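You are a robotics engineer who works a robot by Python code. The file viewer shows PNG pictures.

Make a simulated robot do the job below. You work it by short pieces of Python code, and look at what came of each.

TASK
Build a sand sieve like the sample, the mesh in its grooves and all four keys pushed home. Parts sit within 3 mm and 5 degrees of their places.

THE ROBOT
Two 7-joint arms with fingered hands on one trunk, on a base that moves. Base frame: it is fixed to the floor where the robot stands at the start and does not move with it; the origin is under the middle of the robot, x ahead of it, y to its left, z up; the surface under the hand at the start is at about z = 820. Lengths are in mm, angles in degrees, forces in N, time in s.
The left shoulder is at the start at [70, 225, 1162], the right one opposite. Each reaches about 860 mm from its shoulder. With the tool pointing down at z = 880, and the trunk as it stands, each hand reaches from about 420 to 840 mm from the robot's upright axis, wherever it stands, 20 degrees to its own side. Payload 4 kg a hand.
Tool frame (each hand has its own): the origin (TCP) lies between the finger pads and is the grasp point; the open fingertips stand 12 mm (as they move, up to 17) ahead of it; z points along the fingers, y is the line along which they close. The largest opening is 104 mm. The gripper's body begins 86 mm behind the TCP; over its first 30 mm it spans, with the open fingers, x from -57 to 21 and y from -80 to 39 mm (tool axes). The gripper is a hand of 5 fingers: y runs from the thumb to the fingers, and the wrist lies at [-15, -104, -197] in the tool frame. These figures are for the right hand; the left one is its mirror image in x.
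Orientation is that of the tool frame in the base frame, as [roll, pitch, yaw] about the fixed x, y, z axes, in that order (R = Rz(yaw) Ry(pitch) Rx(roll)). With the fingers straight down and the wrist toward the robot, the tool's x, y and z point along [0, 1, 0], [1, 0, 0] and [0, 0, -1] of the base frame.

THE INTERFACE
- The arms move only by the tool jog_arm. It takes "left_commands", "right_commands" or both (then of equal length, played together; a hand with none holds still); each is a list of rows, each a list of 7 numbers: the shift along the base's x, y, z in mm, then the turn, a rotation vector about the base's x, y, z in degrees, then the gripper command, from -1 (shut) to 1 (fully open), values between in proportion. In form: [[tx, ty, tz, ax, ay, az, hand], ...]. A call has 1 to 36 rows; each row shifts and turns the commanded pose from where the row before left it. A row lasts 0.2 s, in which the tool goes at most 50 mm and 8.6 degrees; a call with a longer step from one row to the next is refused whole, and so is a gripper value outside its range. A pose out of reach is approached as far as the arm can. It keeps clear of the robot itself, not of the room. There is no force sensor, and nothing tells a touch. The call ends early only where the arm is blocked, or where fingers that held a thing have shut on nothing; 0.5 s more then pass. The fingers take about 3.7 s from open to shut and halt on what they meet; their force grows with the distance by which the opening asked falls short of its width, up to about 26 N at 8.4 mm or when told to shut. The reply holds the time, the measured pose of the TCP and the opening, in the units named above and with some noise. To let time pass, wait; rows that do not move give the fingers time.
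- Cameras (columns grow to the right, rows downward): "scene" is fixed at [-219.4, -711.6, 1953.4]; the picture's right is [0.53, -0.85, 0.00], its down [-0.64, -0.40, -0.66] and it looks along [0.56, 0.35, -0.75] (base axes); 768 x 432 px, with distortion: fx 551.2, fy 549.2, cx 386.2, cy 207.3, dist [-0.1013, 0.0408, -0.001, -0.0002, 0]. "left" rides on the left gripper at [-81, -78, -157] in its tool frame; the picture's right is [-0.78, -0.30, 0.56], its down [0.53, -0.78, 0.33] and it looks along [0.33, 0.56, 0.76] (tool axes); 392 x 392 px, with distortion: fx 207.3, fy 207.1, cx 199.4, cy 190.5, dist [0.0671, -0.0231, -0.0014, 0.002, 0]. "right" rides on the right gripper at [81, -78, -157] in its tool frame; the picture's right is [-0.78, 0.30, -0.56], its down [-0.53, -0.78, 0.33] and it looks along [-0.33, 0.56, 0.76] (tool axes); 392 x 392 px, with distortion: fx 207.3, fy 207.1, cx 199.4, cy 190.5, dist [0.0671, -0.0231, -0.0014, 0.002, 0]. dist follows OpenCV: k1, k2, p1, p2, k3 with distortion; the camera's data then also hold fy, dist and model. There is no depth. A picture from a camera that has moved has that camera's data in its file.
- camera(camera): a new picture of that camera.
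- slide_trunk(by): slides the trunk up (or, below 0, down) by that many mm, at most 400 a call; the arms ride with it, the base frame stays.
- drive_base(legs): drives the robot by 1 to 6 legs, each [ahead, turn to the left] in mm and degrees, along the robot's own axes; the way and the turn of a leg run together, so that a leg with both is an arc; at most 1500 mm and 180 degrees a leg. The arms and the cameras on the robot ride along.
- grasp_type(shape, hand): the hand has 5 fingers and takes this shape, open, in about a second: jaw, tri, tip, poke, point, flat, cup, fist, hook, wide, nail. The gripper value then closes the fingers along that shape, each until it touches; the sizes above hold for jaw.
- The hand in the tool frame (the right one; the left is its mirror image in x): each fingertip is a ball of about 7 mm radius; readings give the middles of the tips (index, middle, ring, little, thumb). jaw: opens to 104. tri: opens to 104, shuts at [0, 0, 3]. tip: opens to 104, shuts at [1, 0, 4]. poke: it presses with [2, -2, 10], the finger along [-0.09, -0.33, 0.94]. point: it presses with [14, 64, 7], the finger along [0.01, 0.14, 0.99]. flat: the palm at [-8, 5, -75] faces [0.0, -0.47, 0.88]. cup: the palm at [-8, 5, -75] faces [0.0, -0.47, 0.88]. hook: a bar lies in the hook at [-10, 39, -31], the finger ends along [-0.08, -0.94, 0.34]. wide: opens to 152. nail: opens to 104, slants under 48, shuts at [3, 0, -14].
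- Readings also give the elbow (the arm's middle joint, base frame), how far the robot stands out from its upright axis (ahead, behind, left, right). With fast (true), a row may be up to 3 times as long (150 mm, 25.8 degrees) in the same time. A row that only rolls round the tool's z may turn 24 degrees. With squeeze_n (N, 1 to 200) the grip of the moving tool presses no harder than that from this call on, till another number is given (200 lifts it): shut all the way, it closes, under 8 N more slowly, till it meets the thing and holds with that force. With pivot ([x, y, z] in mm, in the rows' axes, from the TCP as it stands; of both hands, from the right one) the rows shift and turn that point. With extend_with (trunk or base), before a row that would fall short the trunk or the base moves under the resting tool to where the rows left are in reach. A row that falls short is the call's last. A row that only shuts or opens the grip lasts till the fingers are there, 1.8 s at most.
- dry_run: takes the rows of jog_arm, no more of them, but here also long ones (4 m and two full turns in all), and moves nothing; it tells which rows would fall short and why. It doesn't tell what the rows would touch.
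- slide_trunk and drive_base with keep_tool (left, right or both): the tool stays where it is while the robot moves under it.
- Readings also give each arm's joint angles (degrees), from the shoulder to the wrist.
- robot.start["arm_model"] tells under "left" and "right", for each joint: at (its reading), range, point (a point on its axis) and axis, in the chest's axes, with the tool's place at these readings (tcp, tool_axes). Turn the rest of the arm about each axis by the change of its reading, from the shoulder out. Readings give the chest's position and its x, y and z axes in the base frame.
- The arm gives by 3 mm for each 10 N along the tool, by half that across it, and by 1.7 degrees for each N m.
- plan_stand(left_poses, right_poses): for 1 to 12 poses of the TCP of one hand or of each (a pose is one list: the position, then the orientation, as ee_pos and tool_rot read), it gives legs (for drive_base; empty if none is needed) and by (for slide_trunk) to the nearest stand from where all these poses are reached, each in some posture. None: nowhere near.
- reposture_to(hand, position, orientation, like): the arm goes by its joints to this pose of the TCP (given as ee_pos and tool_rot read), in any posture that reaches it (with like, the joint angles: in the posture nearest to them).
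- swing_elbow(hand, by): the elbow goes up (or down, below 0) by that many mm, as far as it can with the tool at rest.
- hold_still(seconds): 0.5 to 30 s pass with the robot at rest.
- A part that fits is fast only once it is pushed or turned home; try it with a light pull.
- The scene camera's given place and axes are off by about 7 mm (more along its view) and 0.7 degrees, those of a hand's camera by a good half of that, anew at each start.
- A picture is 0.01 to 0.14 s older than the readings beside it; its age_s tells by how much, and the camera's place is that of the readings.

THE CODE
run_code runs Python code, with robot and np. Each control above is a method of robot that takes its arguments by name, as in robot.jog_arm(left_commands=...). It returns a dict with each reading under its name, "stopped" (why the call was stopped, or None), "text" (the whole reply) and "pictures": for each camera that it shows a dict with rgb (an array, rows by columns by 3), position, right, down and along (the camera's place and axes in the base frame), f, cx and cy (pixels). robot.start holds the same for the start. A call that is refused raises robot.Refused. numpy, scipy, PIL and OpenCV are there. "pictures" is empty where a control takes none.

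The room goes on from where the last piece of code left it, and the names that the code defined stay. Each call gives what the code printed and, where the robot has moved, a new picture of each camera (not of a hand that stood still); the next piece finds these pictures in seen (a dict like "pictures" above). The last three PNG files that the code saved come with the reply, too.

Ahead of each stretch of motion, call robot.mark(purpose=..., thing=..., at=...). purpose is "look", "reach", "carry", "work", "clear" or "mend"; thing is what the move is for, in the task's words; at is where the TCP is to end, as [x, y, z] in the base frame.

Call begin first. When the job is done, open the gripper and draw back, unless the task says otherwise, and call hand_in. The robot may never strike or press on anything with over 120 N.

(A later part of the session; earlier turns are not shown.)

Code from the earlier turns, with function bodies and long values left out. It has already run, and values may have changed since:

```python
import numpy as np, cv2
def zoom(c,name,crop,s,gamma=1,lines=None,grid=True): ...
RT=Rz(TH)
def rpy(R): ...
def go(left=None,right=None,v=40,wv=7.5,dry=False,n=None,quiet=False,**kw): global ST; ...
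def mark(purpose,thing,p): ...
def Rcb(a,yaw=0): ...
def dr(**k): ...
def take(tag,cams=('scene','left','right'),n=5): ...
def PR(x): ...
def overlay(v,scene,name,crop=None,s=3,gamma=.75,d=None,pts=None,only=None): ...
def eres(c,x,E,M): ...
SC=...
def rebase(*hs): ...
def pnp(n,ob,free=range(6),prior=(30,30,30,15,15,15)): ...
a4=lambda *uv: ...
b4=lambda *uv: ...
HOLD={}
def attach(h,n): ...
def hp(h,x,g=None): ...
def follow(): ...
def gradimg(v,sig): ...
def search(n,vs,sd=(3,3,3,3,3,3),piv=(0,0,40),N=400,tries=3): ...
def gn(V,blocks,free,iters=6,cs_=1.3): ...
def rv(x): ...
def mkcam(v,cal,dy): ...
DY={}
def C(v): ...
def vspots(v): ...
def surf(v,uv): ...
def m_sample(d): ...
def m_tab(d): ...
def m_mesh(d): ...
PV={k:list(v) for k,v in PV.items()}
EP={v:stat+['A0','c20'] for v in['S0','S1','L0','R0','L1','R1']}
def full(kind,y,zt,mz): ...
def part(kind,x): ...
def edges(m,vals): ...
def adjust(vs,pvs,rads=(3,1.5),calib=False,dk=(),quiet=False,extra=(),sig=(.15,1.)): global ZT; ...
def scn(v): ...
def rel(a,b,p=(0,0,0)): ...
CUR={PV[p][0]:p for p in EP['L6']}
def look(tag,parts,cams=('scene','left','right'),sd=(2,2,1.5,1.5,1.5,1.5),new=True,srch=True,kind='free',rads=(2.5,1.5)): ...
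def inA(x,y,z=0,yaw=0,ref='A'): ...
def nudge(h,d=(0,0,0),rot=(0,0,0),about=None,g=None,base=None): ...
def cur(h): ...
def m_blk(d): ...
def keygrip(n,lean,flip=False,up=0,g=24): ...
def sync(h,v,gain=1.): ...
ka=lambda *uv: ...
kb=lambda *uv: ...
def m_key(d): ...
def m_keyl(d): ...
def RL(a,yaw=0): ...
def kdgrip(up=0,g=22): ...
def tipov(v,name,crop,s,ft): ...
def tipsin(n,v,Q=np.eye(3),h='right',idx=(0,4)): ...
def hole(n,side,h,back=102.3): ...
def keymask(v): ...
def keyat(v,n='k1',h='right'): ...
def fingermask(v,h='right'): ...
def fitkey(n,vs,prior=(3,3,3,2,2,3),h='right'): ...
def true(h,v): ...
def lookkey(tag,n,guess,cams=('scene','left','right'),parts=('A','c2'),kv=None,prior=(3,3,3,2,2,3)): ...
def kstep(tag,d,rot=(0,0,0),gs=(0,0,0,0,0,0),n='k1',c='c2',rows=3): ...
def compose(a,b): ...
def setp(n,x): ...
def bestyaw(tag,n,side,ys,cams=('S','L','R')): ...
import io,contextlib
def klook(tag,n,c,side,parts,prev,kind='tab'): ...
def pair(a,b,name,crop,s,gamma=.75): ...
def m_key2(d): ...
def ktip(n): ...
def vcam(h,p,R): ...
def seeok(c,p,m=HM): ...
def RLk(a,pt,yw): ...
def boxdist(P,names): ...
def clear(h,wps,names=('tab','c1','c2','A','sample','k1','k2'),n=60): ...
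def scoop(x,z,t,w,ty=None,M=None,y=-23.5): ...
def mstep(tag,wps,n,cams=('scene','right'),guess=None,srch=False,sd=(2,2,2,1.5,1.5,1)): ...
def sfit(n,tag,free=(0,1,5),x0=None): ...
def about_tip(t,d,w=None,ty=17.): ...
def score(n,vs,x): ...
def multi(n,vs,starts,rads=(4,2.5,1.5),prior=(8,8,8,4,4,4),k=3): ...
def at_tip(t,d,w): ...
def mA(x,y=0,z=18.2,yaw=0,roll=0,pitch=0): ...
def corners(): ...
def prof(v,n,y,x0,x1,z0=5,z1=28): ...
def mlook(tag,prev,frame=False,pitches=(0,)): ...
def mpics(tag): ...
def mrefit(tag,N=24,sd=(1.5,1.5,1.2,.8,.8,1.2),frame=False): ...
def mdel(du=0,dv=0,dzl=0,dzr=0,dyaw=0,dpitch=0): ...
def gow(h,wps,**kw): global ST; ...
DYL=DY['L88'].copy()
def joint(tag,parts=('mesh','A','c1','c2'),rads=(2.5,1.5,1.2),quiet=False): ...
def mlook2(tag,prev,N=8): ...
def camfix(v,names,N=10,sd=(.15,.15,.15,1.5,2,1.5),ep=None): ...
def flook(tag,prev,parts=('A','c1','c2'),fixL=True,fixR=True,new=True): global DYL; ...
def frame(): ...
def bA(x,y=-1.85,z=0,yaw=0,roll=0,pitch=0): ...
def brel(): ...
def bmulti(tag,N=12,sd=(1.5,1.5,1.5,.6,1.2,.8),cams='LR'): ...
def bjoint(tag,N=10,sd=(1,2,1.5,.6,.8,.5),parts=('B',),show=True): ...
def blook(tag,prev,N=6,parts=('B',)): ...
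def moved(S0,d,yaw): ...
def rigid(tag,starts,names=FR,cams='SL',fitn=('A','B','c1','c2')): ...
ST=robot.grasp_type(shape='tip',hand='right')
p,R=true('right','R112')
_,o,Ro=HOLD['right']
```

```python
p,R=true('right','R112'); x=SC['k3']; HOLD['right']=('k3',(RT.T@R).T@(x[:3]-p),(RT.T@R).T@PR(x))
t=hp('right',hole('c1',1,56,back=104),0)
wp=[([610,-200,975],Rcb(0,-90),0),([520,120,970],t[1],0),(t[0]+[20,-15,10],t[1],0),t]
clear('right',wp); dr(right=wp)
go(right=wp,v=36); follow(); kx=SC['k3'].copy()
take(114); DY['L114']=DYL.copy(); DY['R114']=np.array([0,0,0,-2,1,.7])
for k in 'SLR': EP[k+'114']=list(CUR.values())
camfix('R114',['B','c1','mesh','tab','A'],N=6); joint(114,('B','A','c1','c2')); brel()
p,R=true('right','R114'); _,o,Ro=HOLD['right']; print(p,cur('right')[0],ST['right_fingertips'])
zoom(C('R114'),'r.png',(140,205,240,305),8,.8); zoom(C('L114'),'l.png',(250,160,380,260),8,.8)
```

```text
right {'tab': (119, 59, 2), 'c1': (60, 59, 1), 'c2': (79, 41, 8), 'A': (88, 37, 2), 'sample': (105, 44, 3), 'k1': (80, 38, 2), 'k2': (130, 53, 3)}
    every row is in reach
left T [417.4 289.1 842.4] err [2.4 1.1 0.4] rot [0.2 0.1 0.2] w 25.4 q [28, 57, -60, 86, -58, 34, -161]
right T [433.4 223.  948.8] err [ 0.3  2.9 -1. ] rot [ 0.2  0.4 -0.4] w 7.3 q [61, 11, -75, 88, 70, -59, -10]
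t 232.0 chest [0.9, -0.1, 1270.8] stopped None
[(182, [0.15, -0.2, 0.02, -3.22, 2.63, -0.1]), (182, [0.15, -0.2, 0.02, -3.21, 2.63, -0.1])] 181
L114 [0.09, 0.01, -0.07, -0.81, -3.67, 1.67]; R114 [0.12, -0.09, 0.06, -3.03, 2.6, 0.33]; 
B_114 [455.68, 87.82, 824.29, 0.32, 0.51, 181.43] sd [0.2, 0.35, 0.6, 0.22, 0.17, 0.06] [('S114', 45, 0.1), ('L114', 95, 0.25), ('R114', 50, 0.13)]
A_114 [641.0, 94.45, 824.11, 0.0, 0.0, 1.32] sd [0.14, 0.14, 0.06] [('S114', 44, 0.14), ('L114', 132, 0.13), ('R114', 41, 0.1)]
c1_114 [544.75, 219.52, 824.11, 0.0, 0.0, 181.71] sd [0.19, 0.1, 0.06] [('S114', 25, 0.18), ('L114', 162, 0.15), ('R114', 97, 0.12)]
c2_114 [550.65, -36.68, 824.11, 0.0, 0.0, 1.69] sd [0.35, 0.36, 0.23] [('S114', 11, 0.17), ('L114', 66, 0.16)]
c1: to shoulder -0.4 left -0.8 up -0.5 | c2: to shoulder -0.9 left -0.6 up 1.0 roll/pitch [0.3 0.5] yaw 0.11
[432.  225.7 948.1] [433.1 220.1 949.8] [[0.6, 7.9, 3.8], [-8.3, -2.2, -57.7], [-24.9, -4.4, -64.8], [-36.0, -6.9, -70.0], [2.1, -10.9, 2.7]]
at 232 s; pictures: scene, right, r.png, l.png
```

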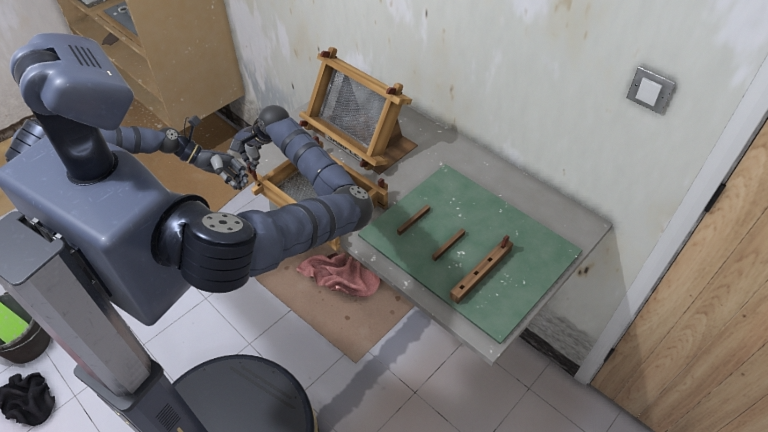

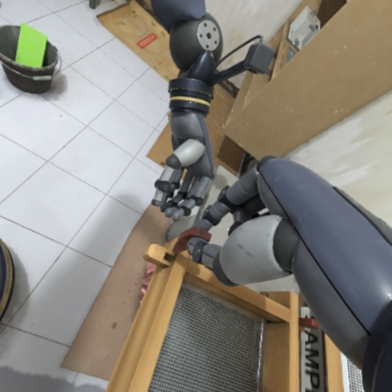

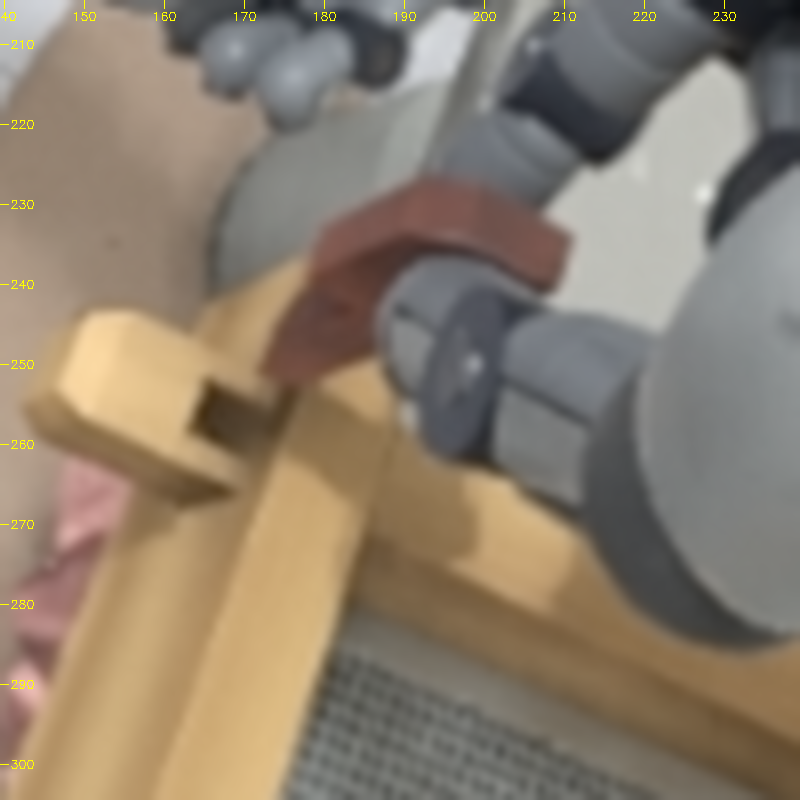

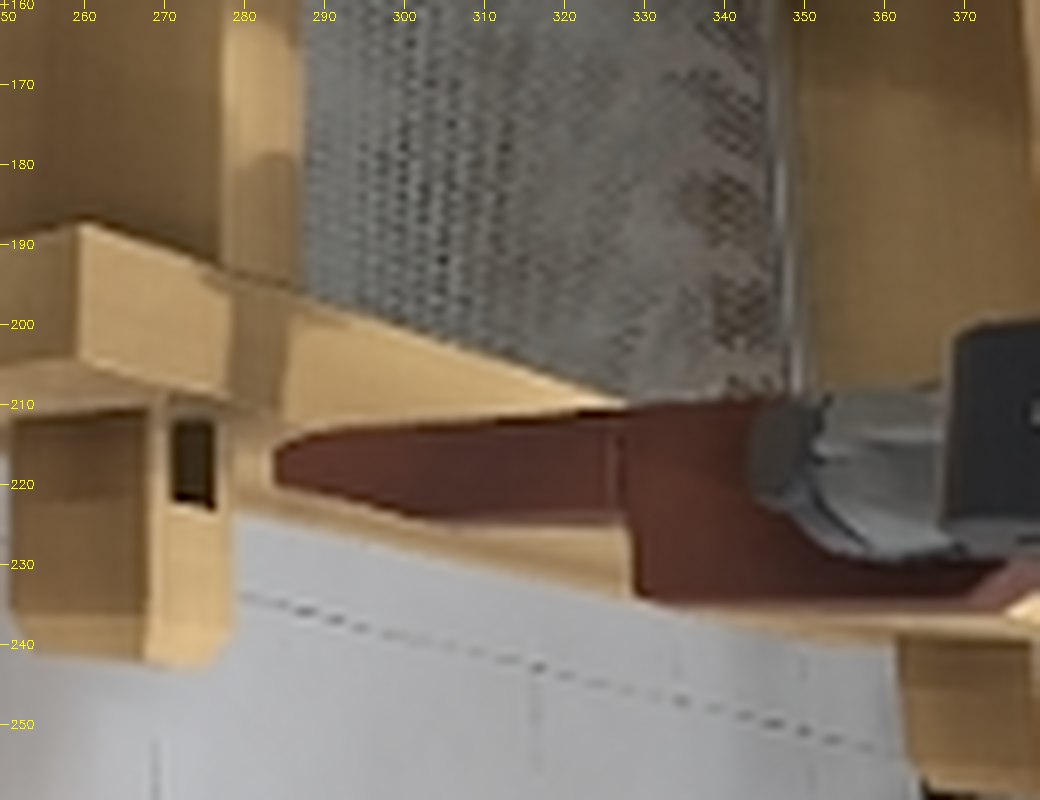

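```python
SC['k3']=np.r_[p+RT.T@R@o,rpy(RT.T@R@Ro)]
pnp('k3',[('L114',(0,-3.6,0),(327.5,210.5)),('L114',(17.2,-3.6,0),(329,235)),('L114',(5.3,-3.6,-36),(284,220.3)),('L114',(17.2,-3.6,24.1),(371,234.5)),('R114',(17.2,-3.6,0),(179.3,233.3)),('R114',(0,-3.6,29.4),(211,234)),('R114',(0,3.6,29.4),(209,241)),('R114',(5.3,3.6,-36),(172,251))])
fitkey('k3',['L114','R114']); PV['k3_114']=['k3','free',SC['k3'].copy()]; CUR['k3']='k3_114'
print(rel('c1','k3',(3.1,0,-36)),tipsin('k3','R114'))
overlay('R114',SC,'r.png',crop=(140,215,230,285),s=10,only=['k3','B','c1']); overlay('L114',SC,'l.png',crop=(250,180,380,260),s=8,only=['k3','B','c1'])
```

```text
pnp k3 [439.09, 222.03, 927.31, 0.03, -0.51, -176.59] [-0.4, 0.3, 0.2, -0.7, -0.1, -0.3, 0.2, 0.4, 0.2, -0.2, -0.1, -0.2, 0.2, 0.3, -0.5, 0.2]
k3 [439.34, 222.17, 927.33, -0.02, -0.13, -178.3] sd [0.1, 0.37, 0.25, 0.67, 0.43, 1.64] {'L114': (27, 0.15), 'R114': (17, 0.08)}
(array([108.5,  -5.8,  67.2]), array([-0. , -0.1, -0. ])) [[  8.1 -11.8  17.2]
 [  9.6   7.   17.9]]
at 232 s; pictures: r.png, l.png
```

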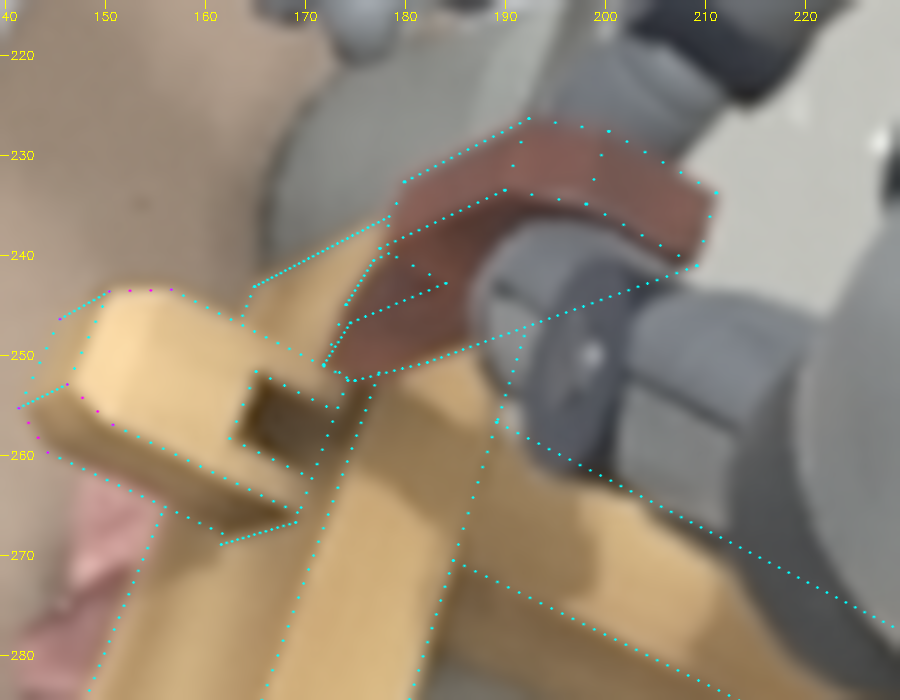

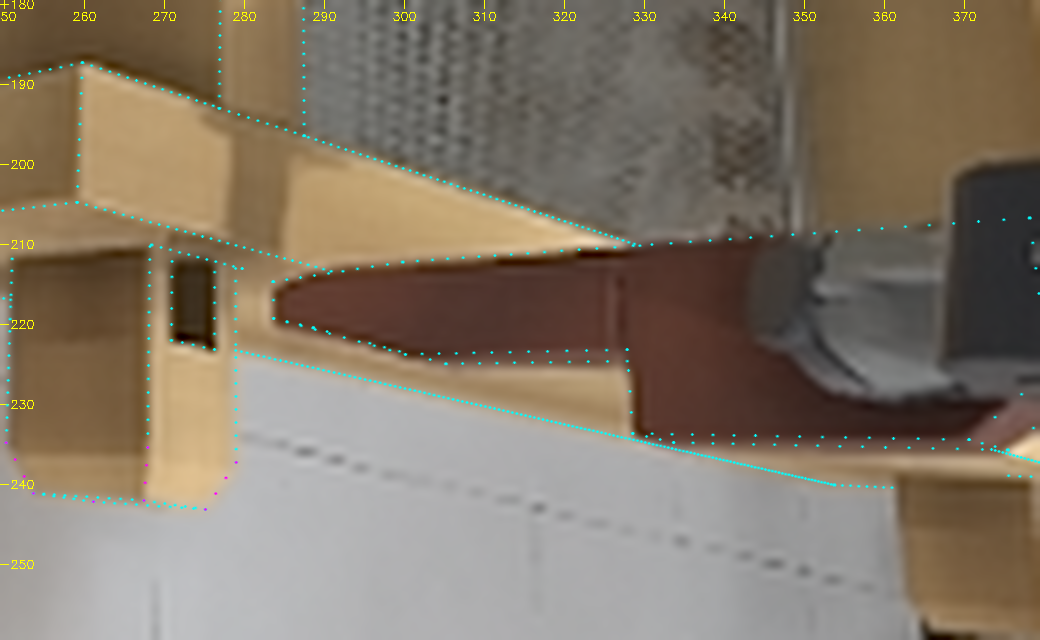

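```python
attach('right','k3')
def klook2(tag,n,c,prev,parts=('B','A','c1','c2')):
    follow(); kx=SC[n].copy(); take(tag); DY['L%d'%tag]=DYL.copy(); DY['R%d'%tag]=DY['R%d'%prev].copy()
    CUR.pop(n,None); hd=HOLD.pop('right',None); joint(tag,parts,rads=(2,1.5,1.2),quiet=True)
    SC[n]=kx; vs=['L%d'%tag,'R%d'%tag]
    with contextlib.redirect_stdout(io.StringIO()): fitkey(n,vs)
    fitkey(n,vs); PV[n+'_%d'%tag]=[n,'free',SC[n].copy()]; CUR[n]=n+'_%d'%tag
    if hd: attach('right',n)
    a,b=rel(c,n,(3.1,0,-36)); print('tip',a.round(2).tolist(),b,'origin',rel(c,n)[0],c,SC[c].round(2).tolist(),tipsin(n,'R%d'%tag).round(1).tolist(),'true',true('right','R%d'%tag)[0].round(2).tolist(),'cmd',cur('right')[0].round(2).tolist(),ST['right_width'])
def kpics(tag,n,c,lc=(250,190,350,250)):
    overlay('R%d'%tag,SC,'r.png',crop=(145,215,225,280),s=11,only=[n,c]); overlay('L%d'%tag,SC,'l.png',crop=lc,s=11,only=[n,c])
go(right=[hp('right',hole('c1',1,39,back=103.2),0)],n=4,quiet=True)
klook2(115,'k3','c1',114); kpics(115,'k3','c1')
```

```text
k3 [441.42, 217.1, 914.53, -0.33, -0.62, -177.11] sd [0.1, 0.37, 0.29, 0.8, 0.48, 1.53] {'L115': (23, 0.12), 'R115': (19, 0.13)}
tip [106.77, -0.75, 54.46] [-0.3 -0.6  1.1] origin [103.3  -0.6  90.4] c1 [544.67, 219.65, 824.11, 0.0, 0.0, 181.76] [[8.2, -11.2, 18.2], [7.9, 7.0, 19.0]] true [433.68, 220.62, 935.51] cmd [435.27, 214.33, 935.25] 7.9
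at 233 s; pictures: scene, right, r.png, l.png
```

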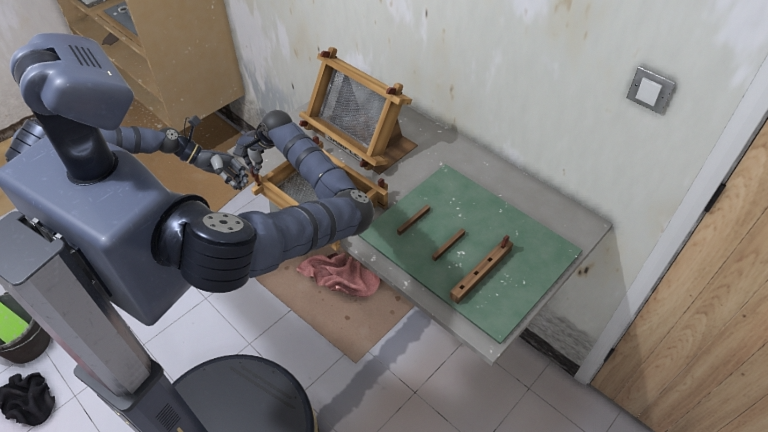

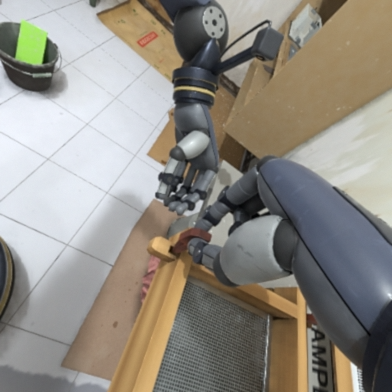

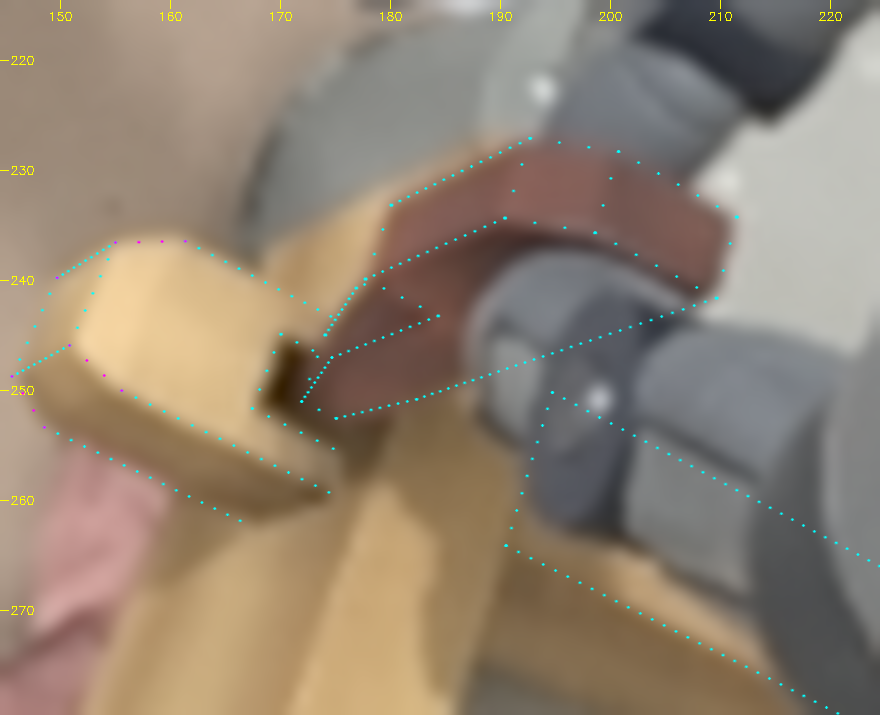

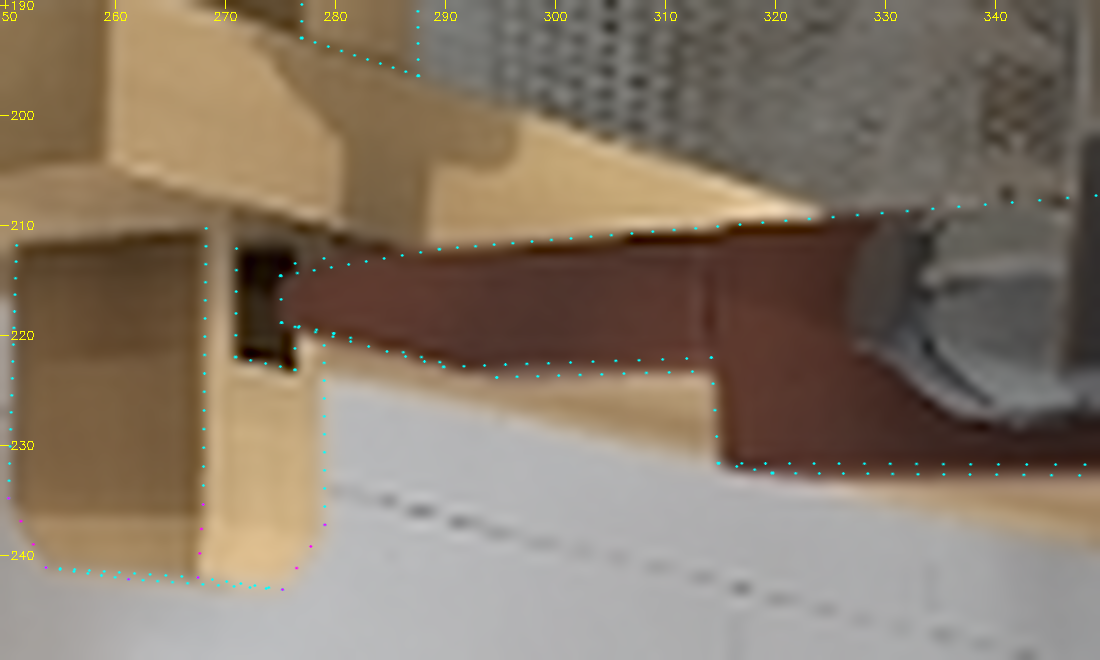

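```python
go(right=[nudge('right',(.7,-.6,-3.8),g=0)],n=2,quiet=True)
klook2(116,'k3','c1',115); kpics(116,'k3','c1')
```

```text
k3 [442.52, 216.12, 911.47, -0.38, -0.64, -177.3] sd [0.11, 0.43, 0.29, 0.87, 0.43, 1.57] {'L116': (23, 0.14), 'R116': (19, 0.09)}
tip [105.68, 0.25, 51.4] [-0.4 -0.6  0.9] origin [102.2   0.4  87.4] c1 [544.64, 219.69, 824.11, 0.0, 0.0, 181.76] [[8.3, -11.3, 18.1], [7.8, 7.0, 19.0]] true [434.8, 219.73, 932.45] cmd [435.97, 213.73, 931.45] 7.9
at 234 s; pictures: scene, right, r.png, l.png
```

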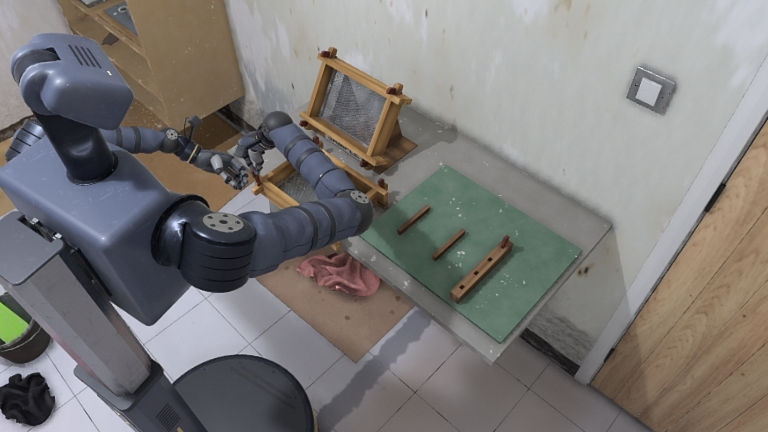

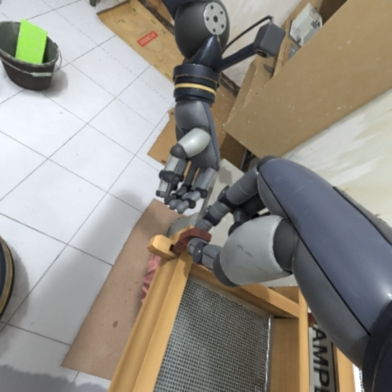

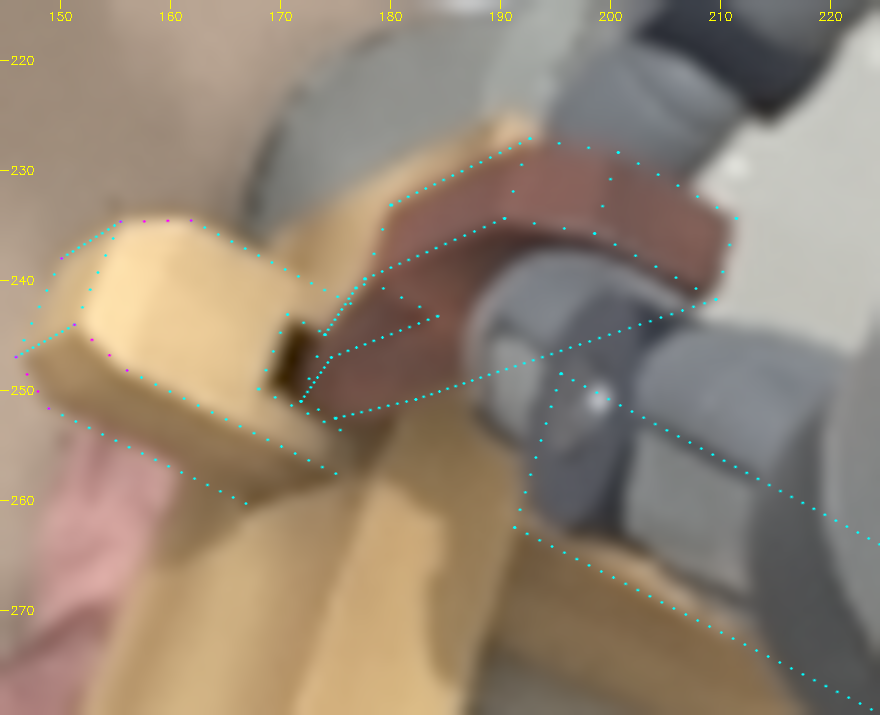

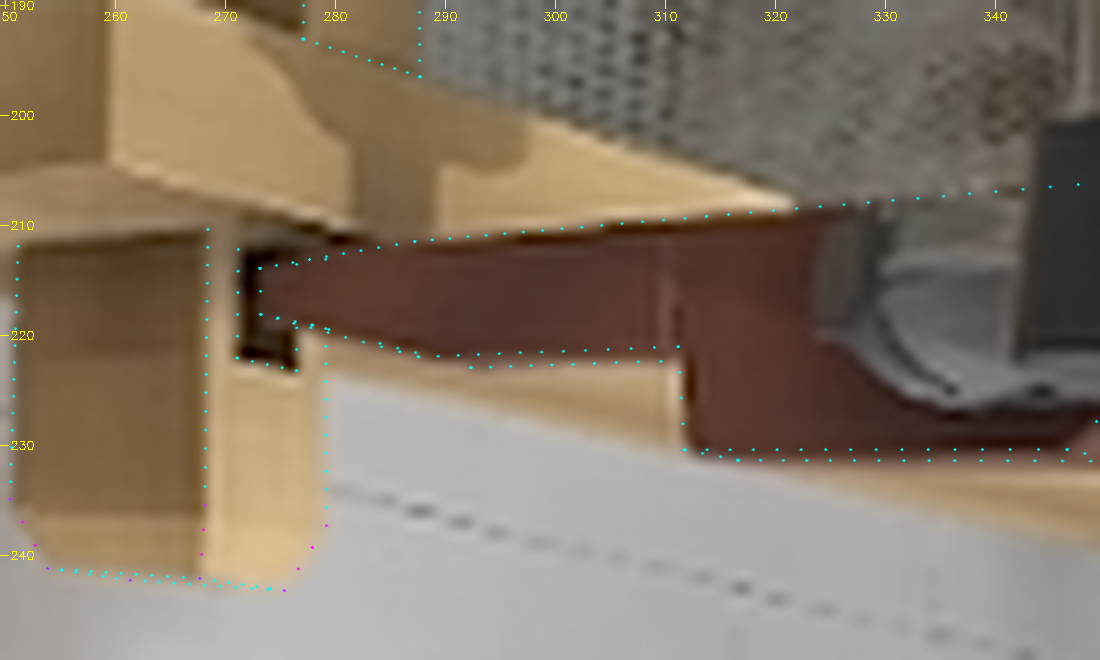

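```python
mark('work','key 3 into the near-left hole',cur('right')[0]+[0,0.3,-39])
go(right=[nudge('right',(0,0.35,-3),g=0)],n=1,quiet=True)
klook2(117,'k3','c1',116); kpics(117,'k3','c1')
```

```text
k3 [442.26, 216.28, 907.78, -0.24, -0.66, -177.1] sd [0.12, 0.45, 0.34, 0.93, 0.5, 1.64] {'L117': (22, 0.17), 'R117': (19, 0.1)}
tip [106.19, 0.17, 47.71] [-0.2 -0.7  1.1] origin [102.7   0.3  83.7] c1 [544.88, 219.7, 824.11, 0.0, 0.0, 181.77] [[8.3, -11.2, 18.4], [7.9, 7.0, 19.2]] true [434.5, 219.83, 928.95] cmd [435.97, 214.08, 928.45] 7.9
at 235 s; pictures: scene, right, r.png, l.png
```

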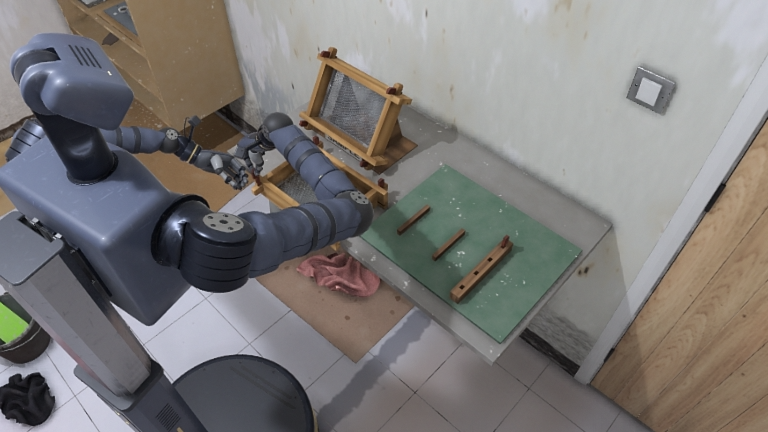

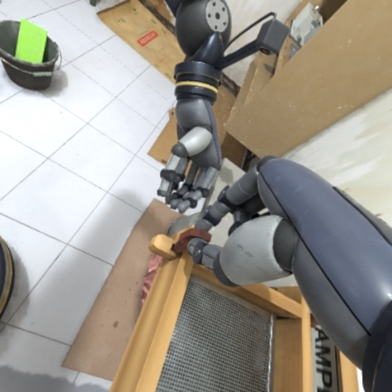

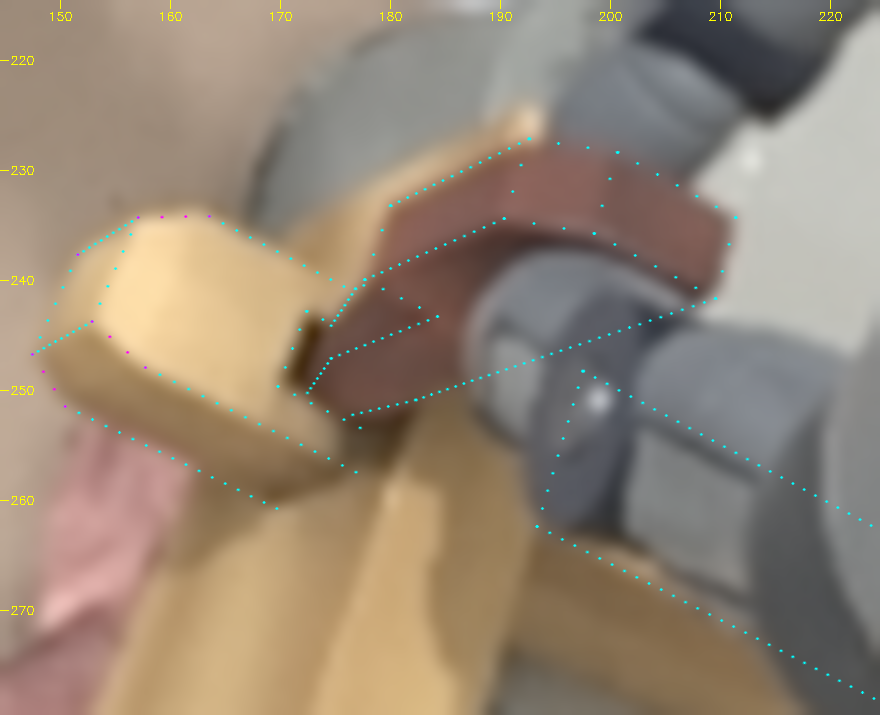

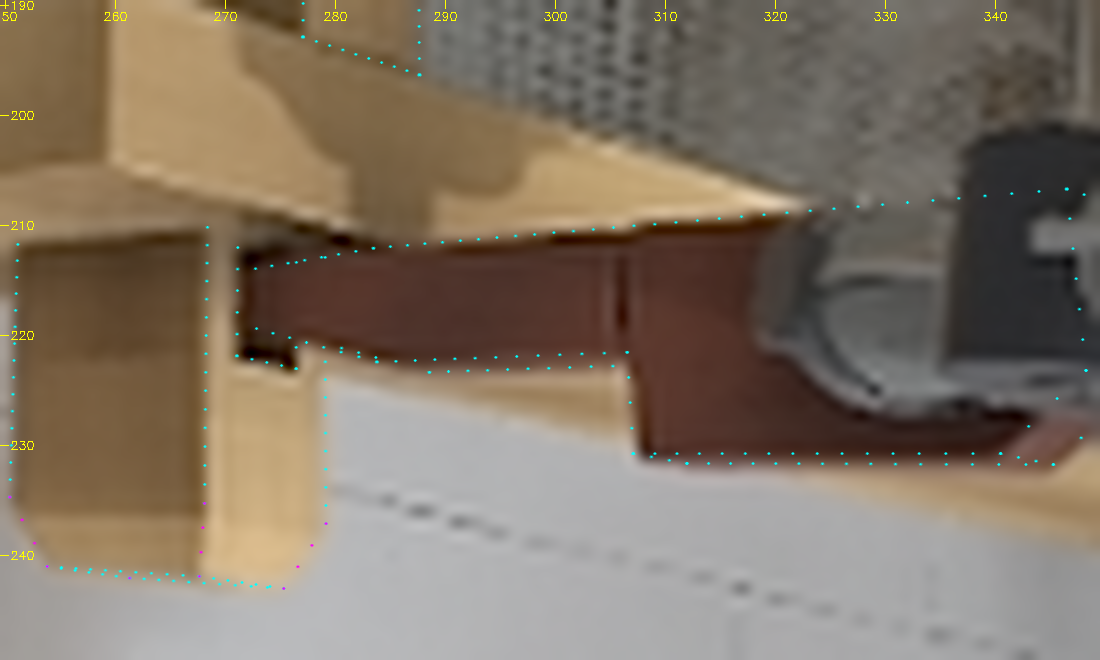

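```python
go(right=[nudge('right',(0.3,0,-12),g=0)],v=4,quiet=True)
klook2(118,'k3','c1',117); kpics(118,'k3','c1')
```

```text
k3 [442.34, 217.14, 897.67, 0.64, -0.55, -177.16] sd [0.14, 0.45, 0.38, 1.01, 0.94, 1.74] {'L118': (11, 0.07), 'R118': (16, 0.14)}
tip [106.1, -0.04, 37.6] [ 0.6 -0.6  1.1] origin [102.7  -0.5  73.6] c1 [544.97, 219.72, 824.11, 0.0, 0.0, 181.72] [[8.1, -11.3, 18.5], [7.7, 6.9, 19.0]] true [434.72, 221.13, 918.79] cmd [436.27, 214.08, 916.45] 8.0
at 236 s; pictures: scene, right, r.png, l.png
```

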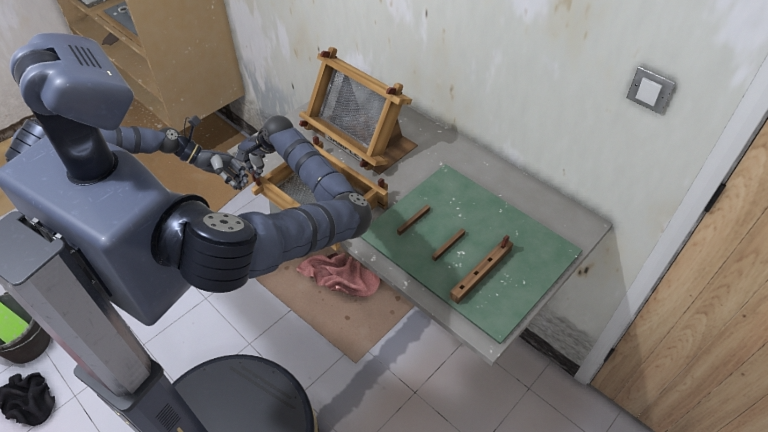

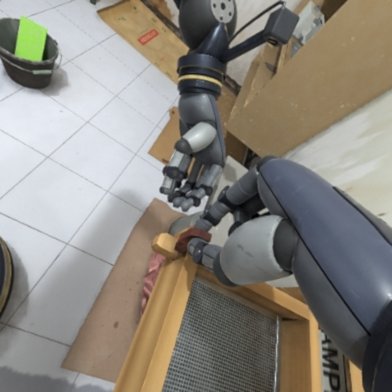

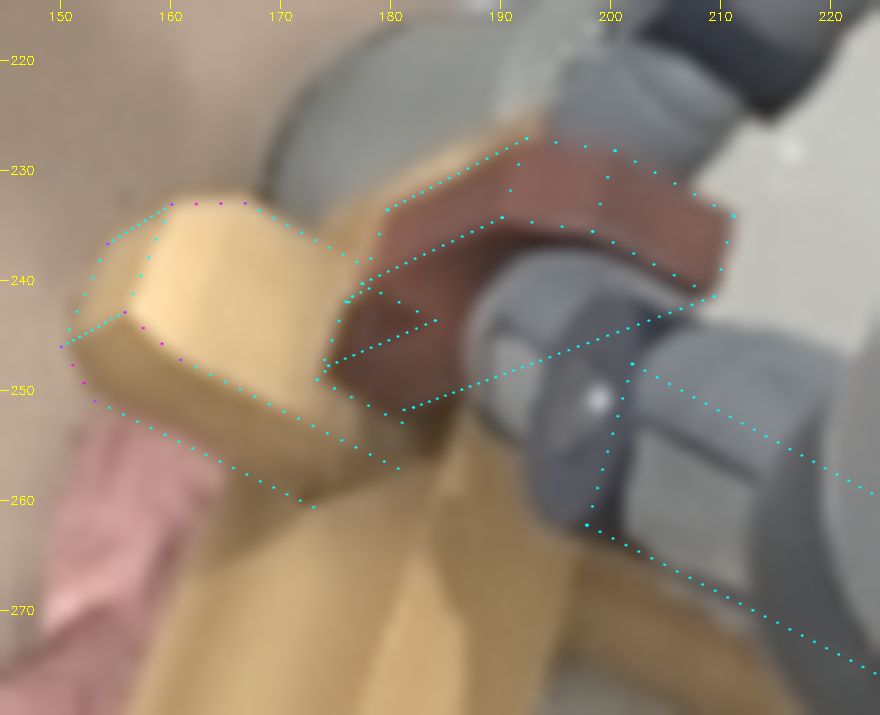

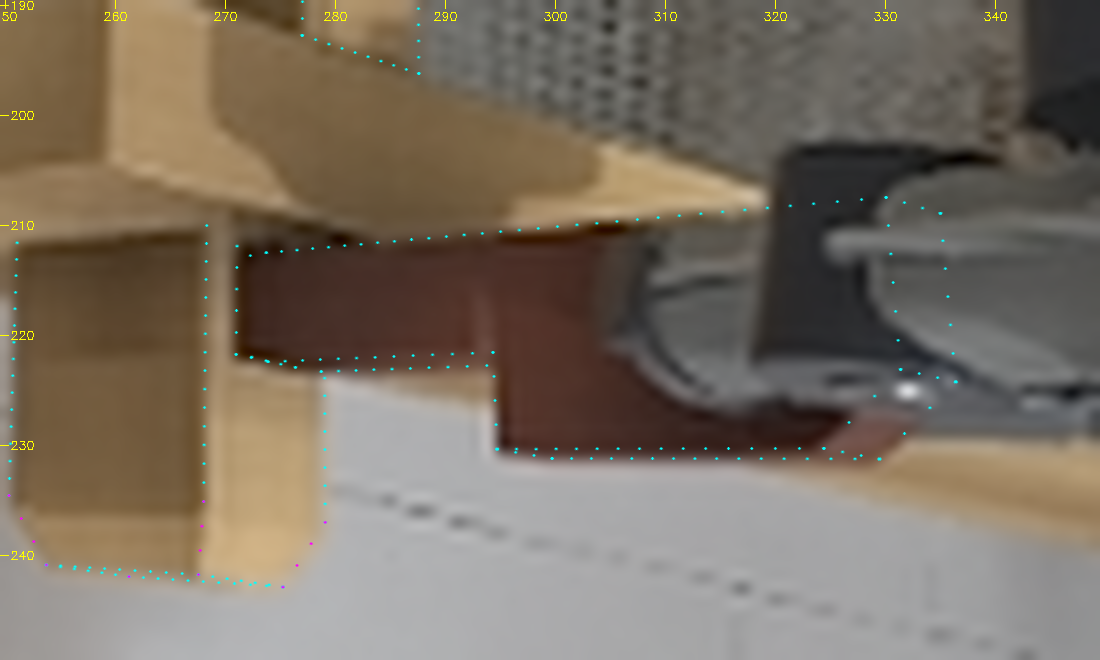

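```python
go(right=[nudge('right',(0.3,-0.4,-24)  ,g=0)],v=5,quiet=True)
klook2(119,'k3','c1',118); kpics(119,'k3','c1',lc=(230,190,330,250))
```

```text
k3 [442.33, 217.33, 874.34, -0.81, 1.88, -175.77] sd [0.3, 0.6, 0.56, 1.09, 0.81, 1.94] {'L119': (5, 0.33), 'R119': (11, 0.09)}
tip [104.13, -1.07, 14.15] [-0.8  1.9  2.5] origin [102.2  -0.6  50.2] c1 [544.5, 219.75, 824.11, 0.0, 0.0, 181.72] [[7.8, -11.3, 17.8], [7.8, 6.9, 18.8]] true [434.01, 220.56, 894.75] cmd [436.57, 213.68, 892.45] 8.1
at 237 s; pictures: scene, right, r.png, l.png
```

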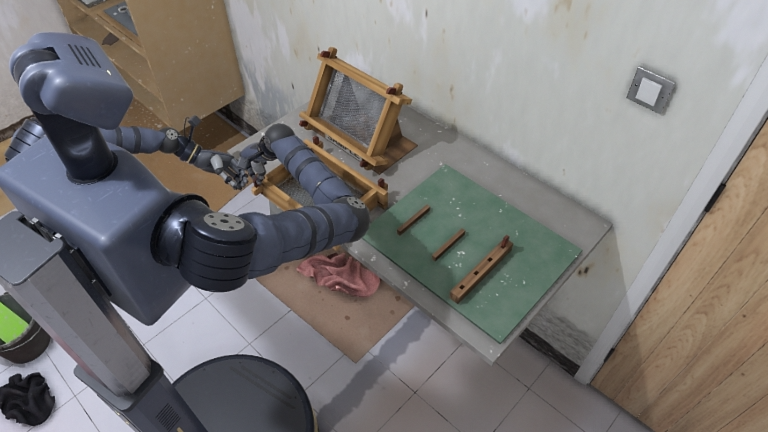

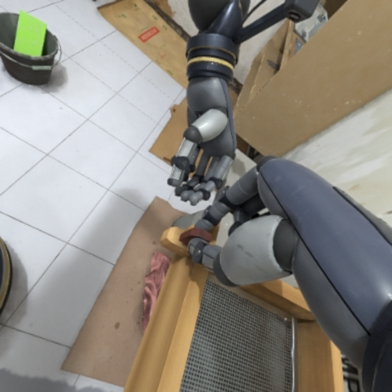

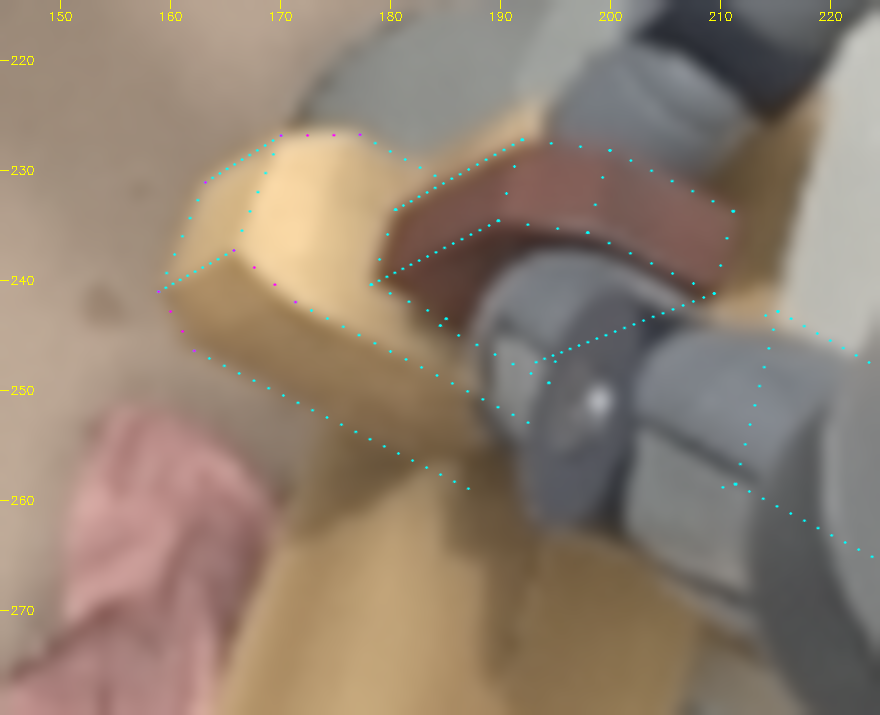

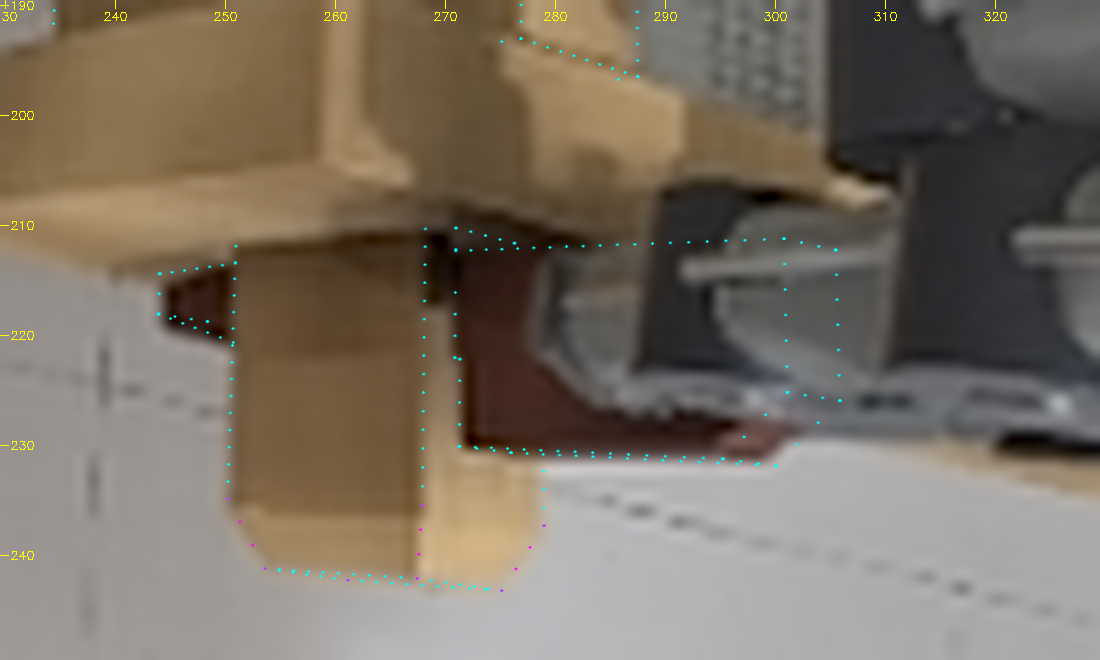

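```python
go(right=[nudge('right',(0.2,0,-2.5),g=0)],n=1,quiet=True)
klook2(120,'k3','c1',119); kpics(120,'k3','c1',lc=(230,190,330,250))
print(SC['B'].round(2),SC['A'].round(2),SC['c2'].round(2))
```

```text
k3 [442.59, 216.71, 874.23, -1.3, 0.48, -177.08] sd [0.29, 0.6, 0.59, 0.93, 0.89, 1.91] {'L120': (3, 0.15), 'R120': (15, 0.1)}
tip [104.81, -0.7, 14.11] [-1.3  0.5  1.2] origin [102.    0.1  50.1] c1 [544.54, 219.84, 824.11, 0.0, 0.0, 181.72] [[8.7, -10.5, 13.7], [9.3, 7.2, 14.0]] true [434.68, 220.11, 891.62] cmd [436.77, 213.68, 889.95] 4.7
[456.5  84.6 820.6   0.2  -0.1 181.4] [640.8  94.8 824.1   0.    0.    1.3] [550.3 -36.4 824.1   0.    0.    1.7]
at 238 s; pictures: scene, right, r.png, l.png
```

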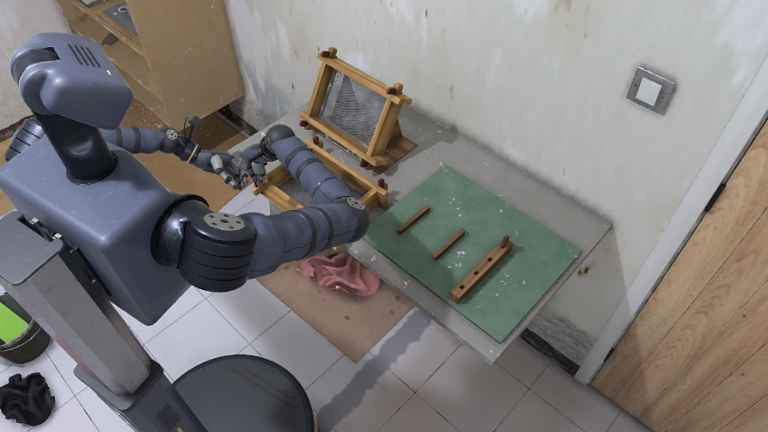

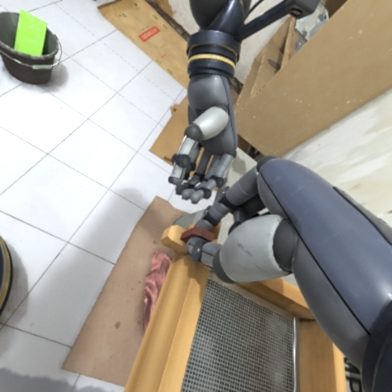

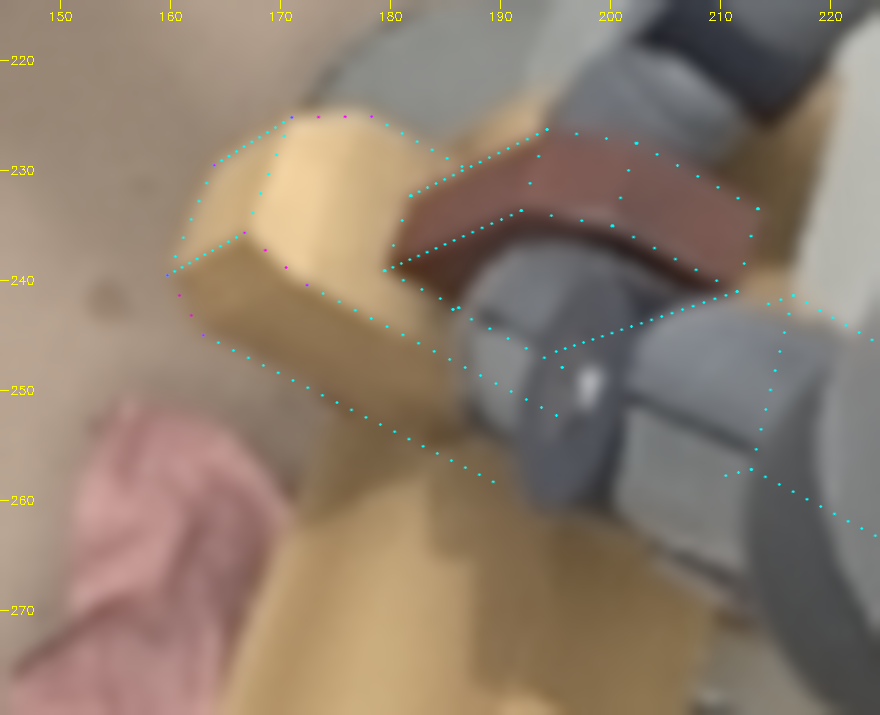

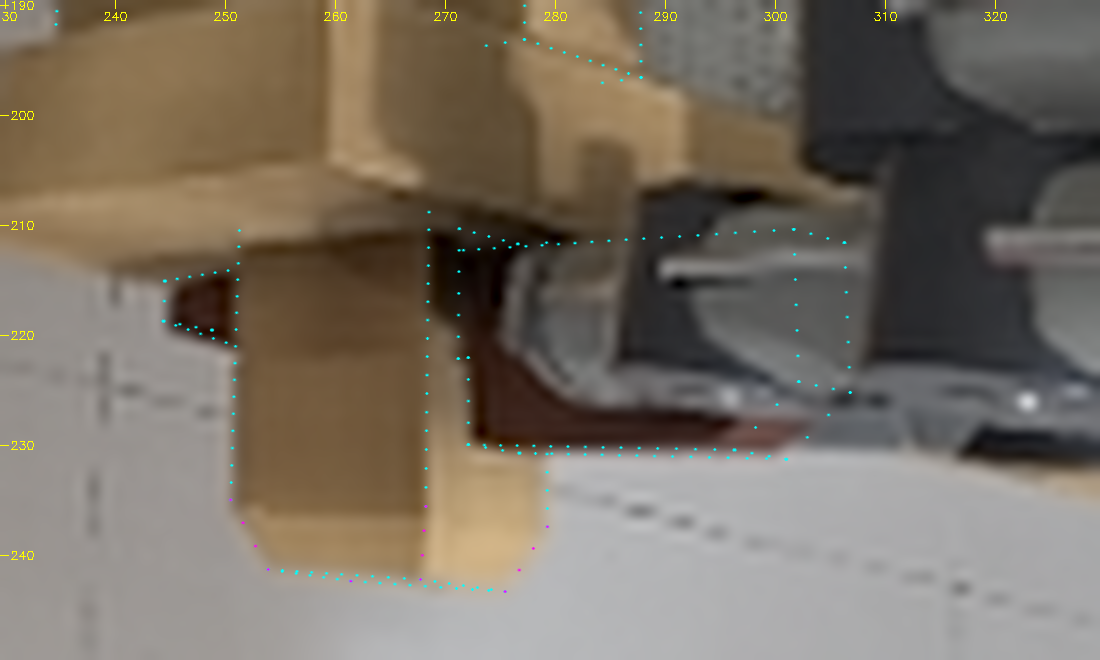

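```python
SC['B']=PV['B_119'][2].copy(); print(SC['B'])
mark('work','light pull on key 3',cur('right')[0]+[0,0,4])
go(right=[nudge('right',(0,0,4),g=0)],n=1,quiet=True)
klook2(121,'k3','c1',120); kpics(121,'k3','c1',lc=(230,190,330,250))
print(SC['B'].round(2),SC['A'].round(2),SC['c2'].round(2))
```

```text
[456.1  85.2 822.1   0.5  -0.1 181.4]
k3 [442.7, 217.73, 874.78, -0.92, -2.09, -177.14] sd [0.33, 0.7, 0.55, 1.33, 1.22, 1.9] {'L121': (4, 0.27), 'R121': (13, 0.16)}
tip [106.37, -1.59, 14.81] [-0.9 -2.1  1.1] origin [101.9  -1.1  50.7] c1 [544.63, 219.79, 824.11, 0.0, 0.0, 181.77] [[9.9, -9.4, 16.3], [10.4, 8.3, 16.5]] true [434.45, 220.07, 895.13] cmd [436.77, 213.68, 893.95] 6.2
[456.5  84.5 821.6   0.5  -0.1 181.4] [640.8  94.7 824.1   0.    0.    1.3] [550.2 -36.4 824.1   0.    0.    1.7]
at 238 s; pictures: scene, right, r.png, l.png
```

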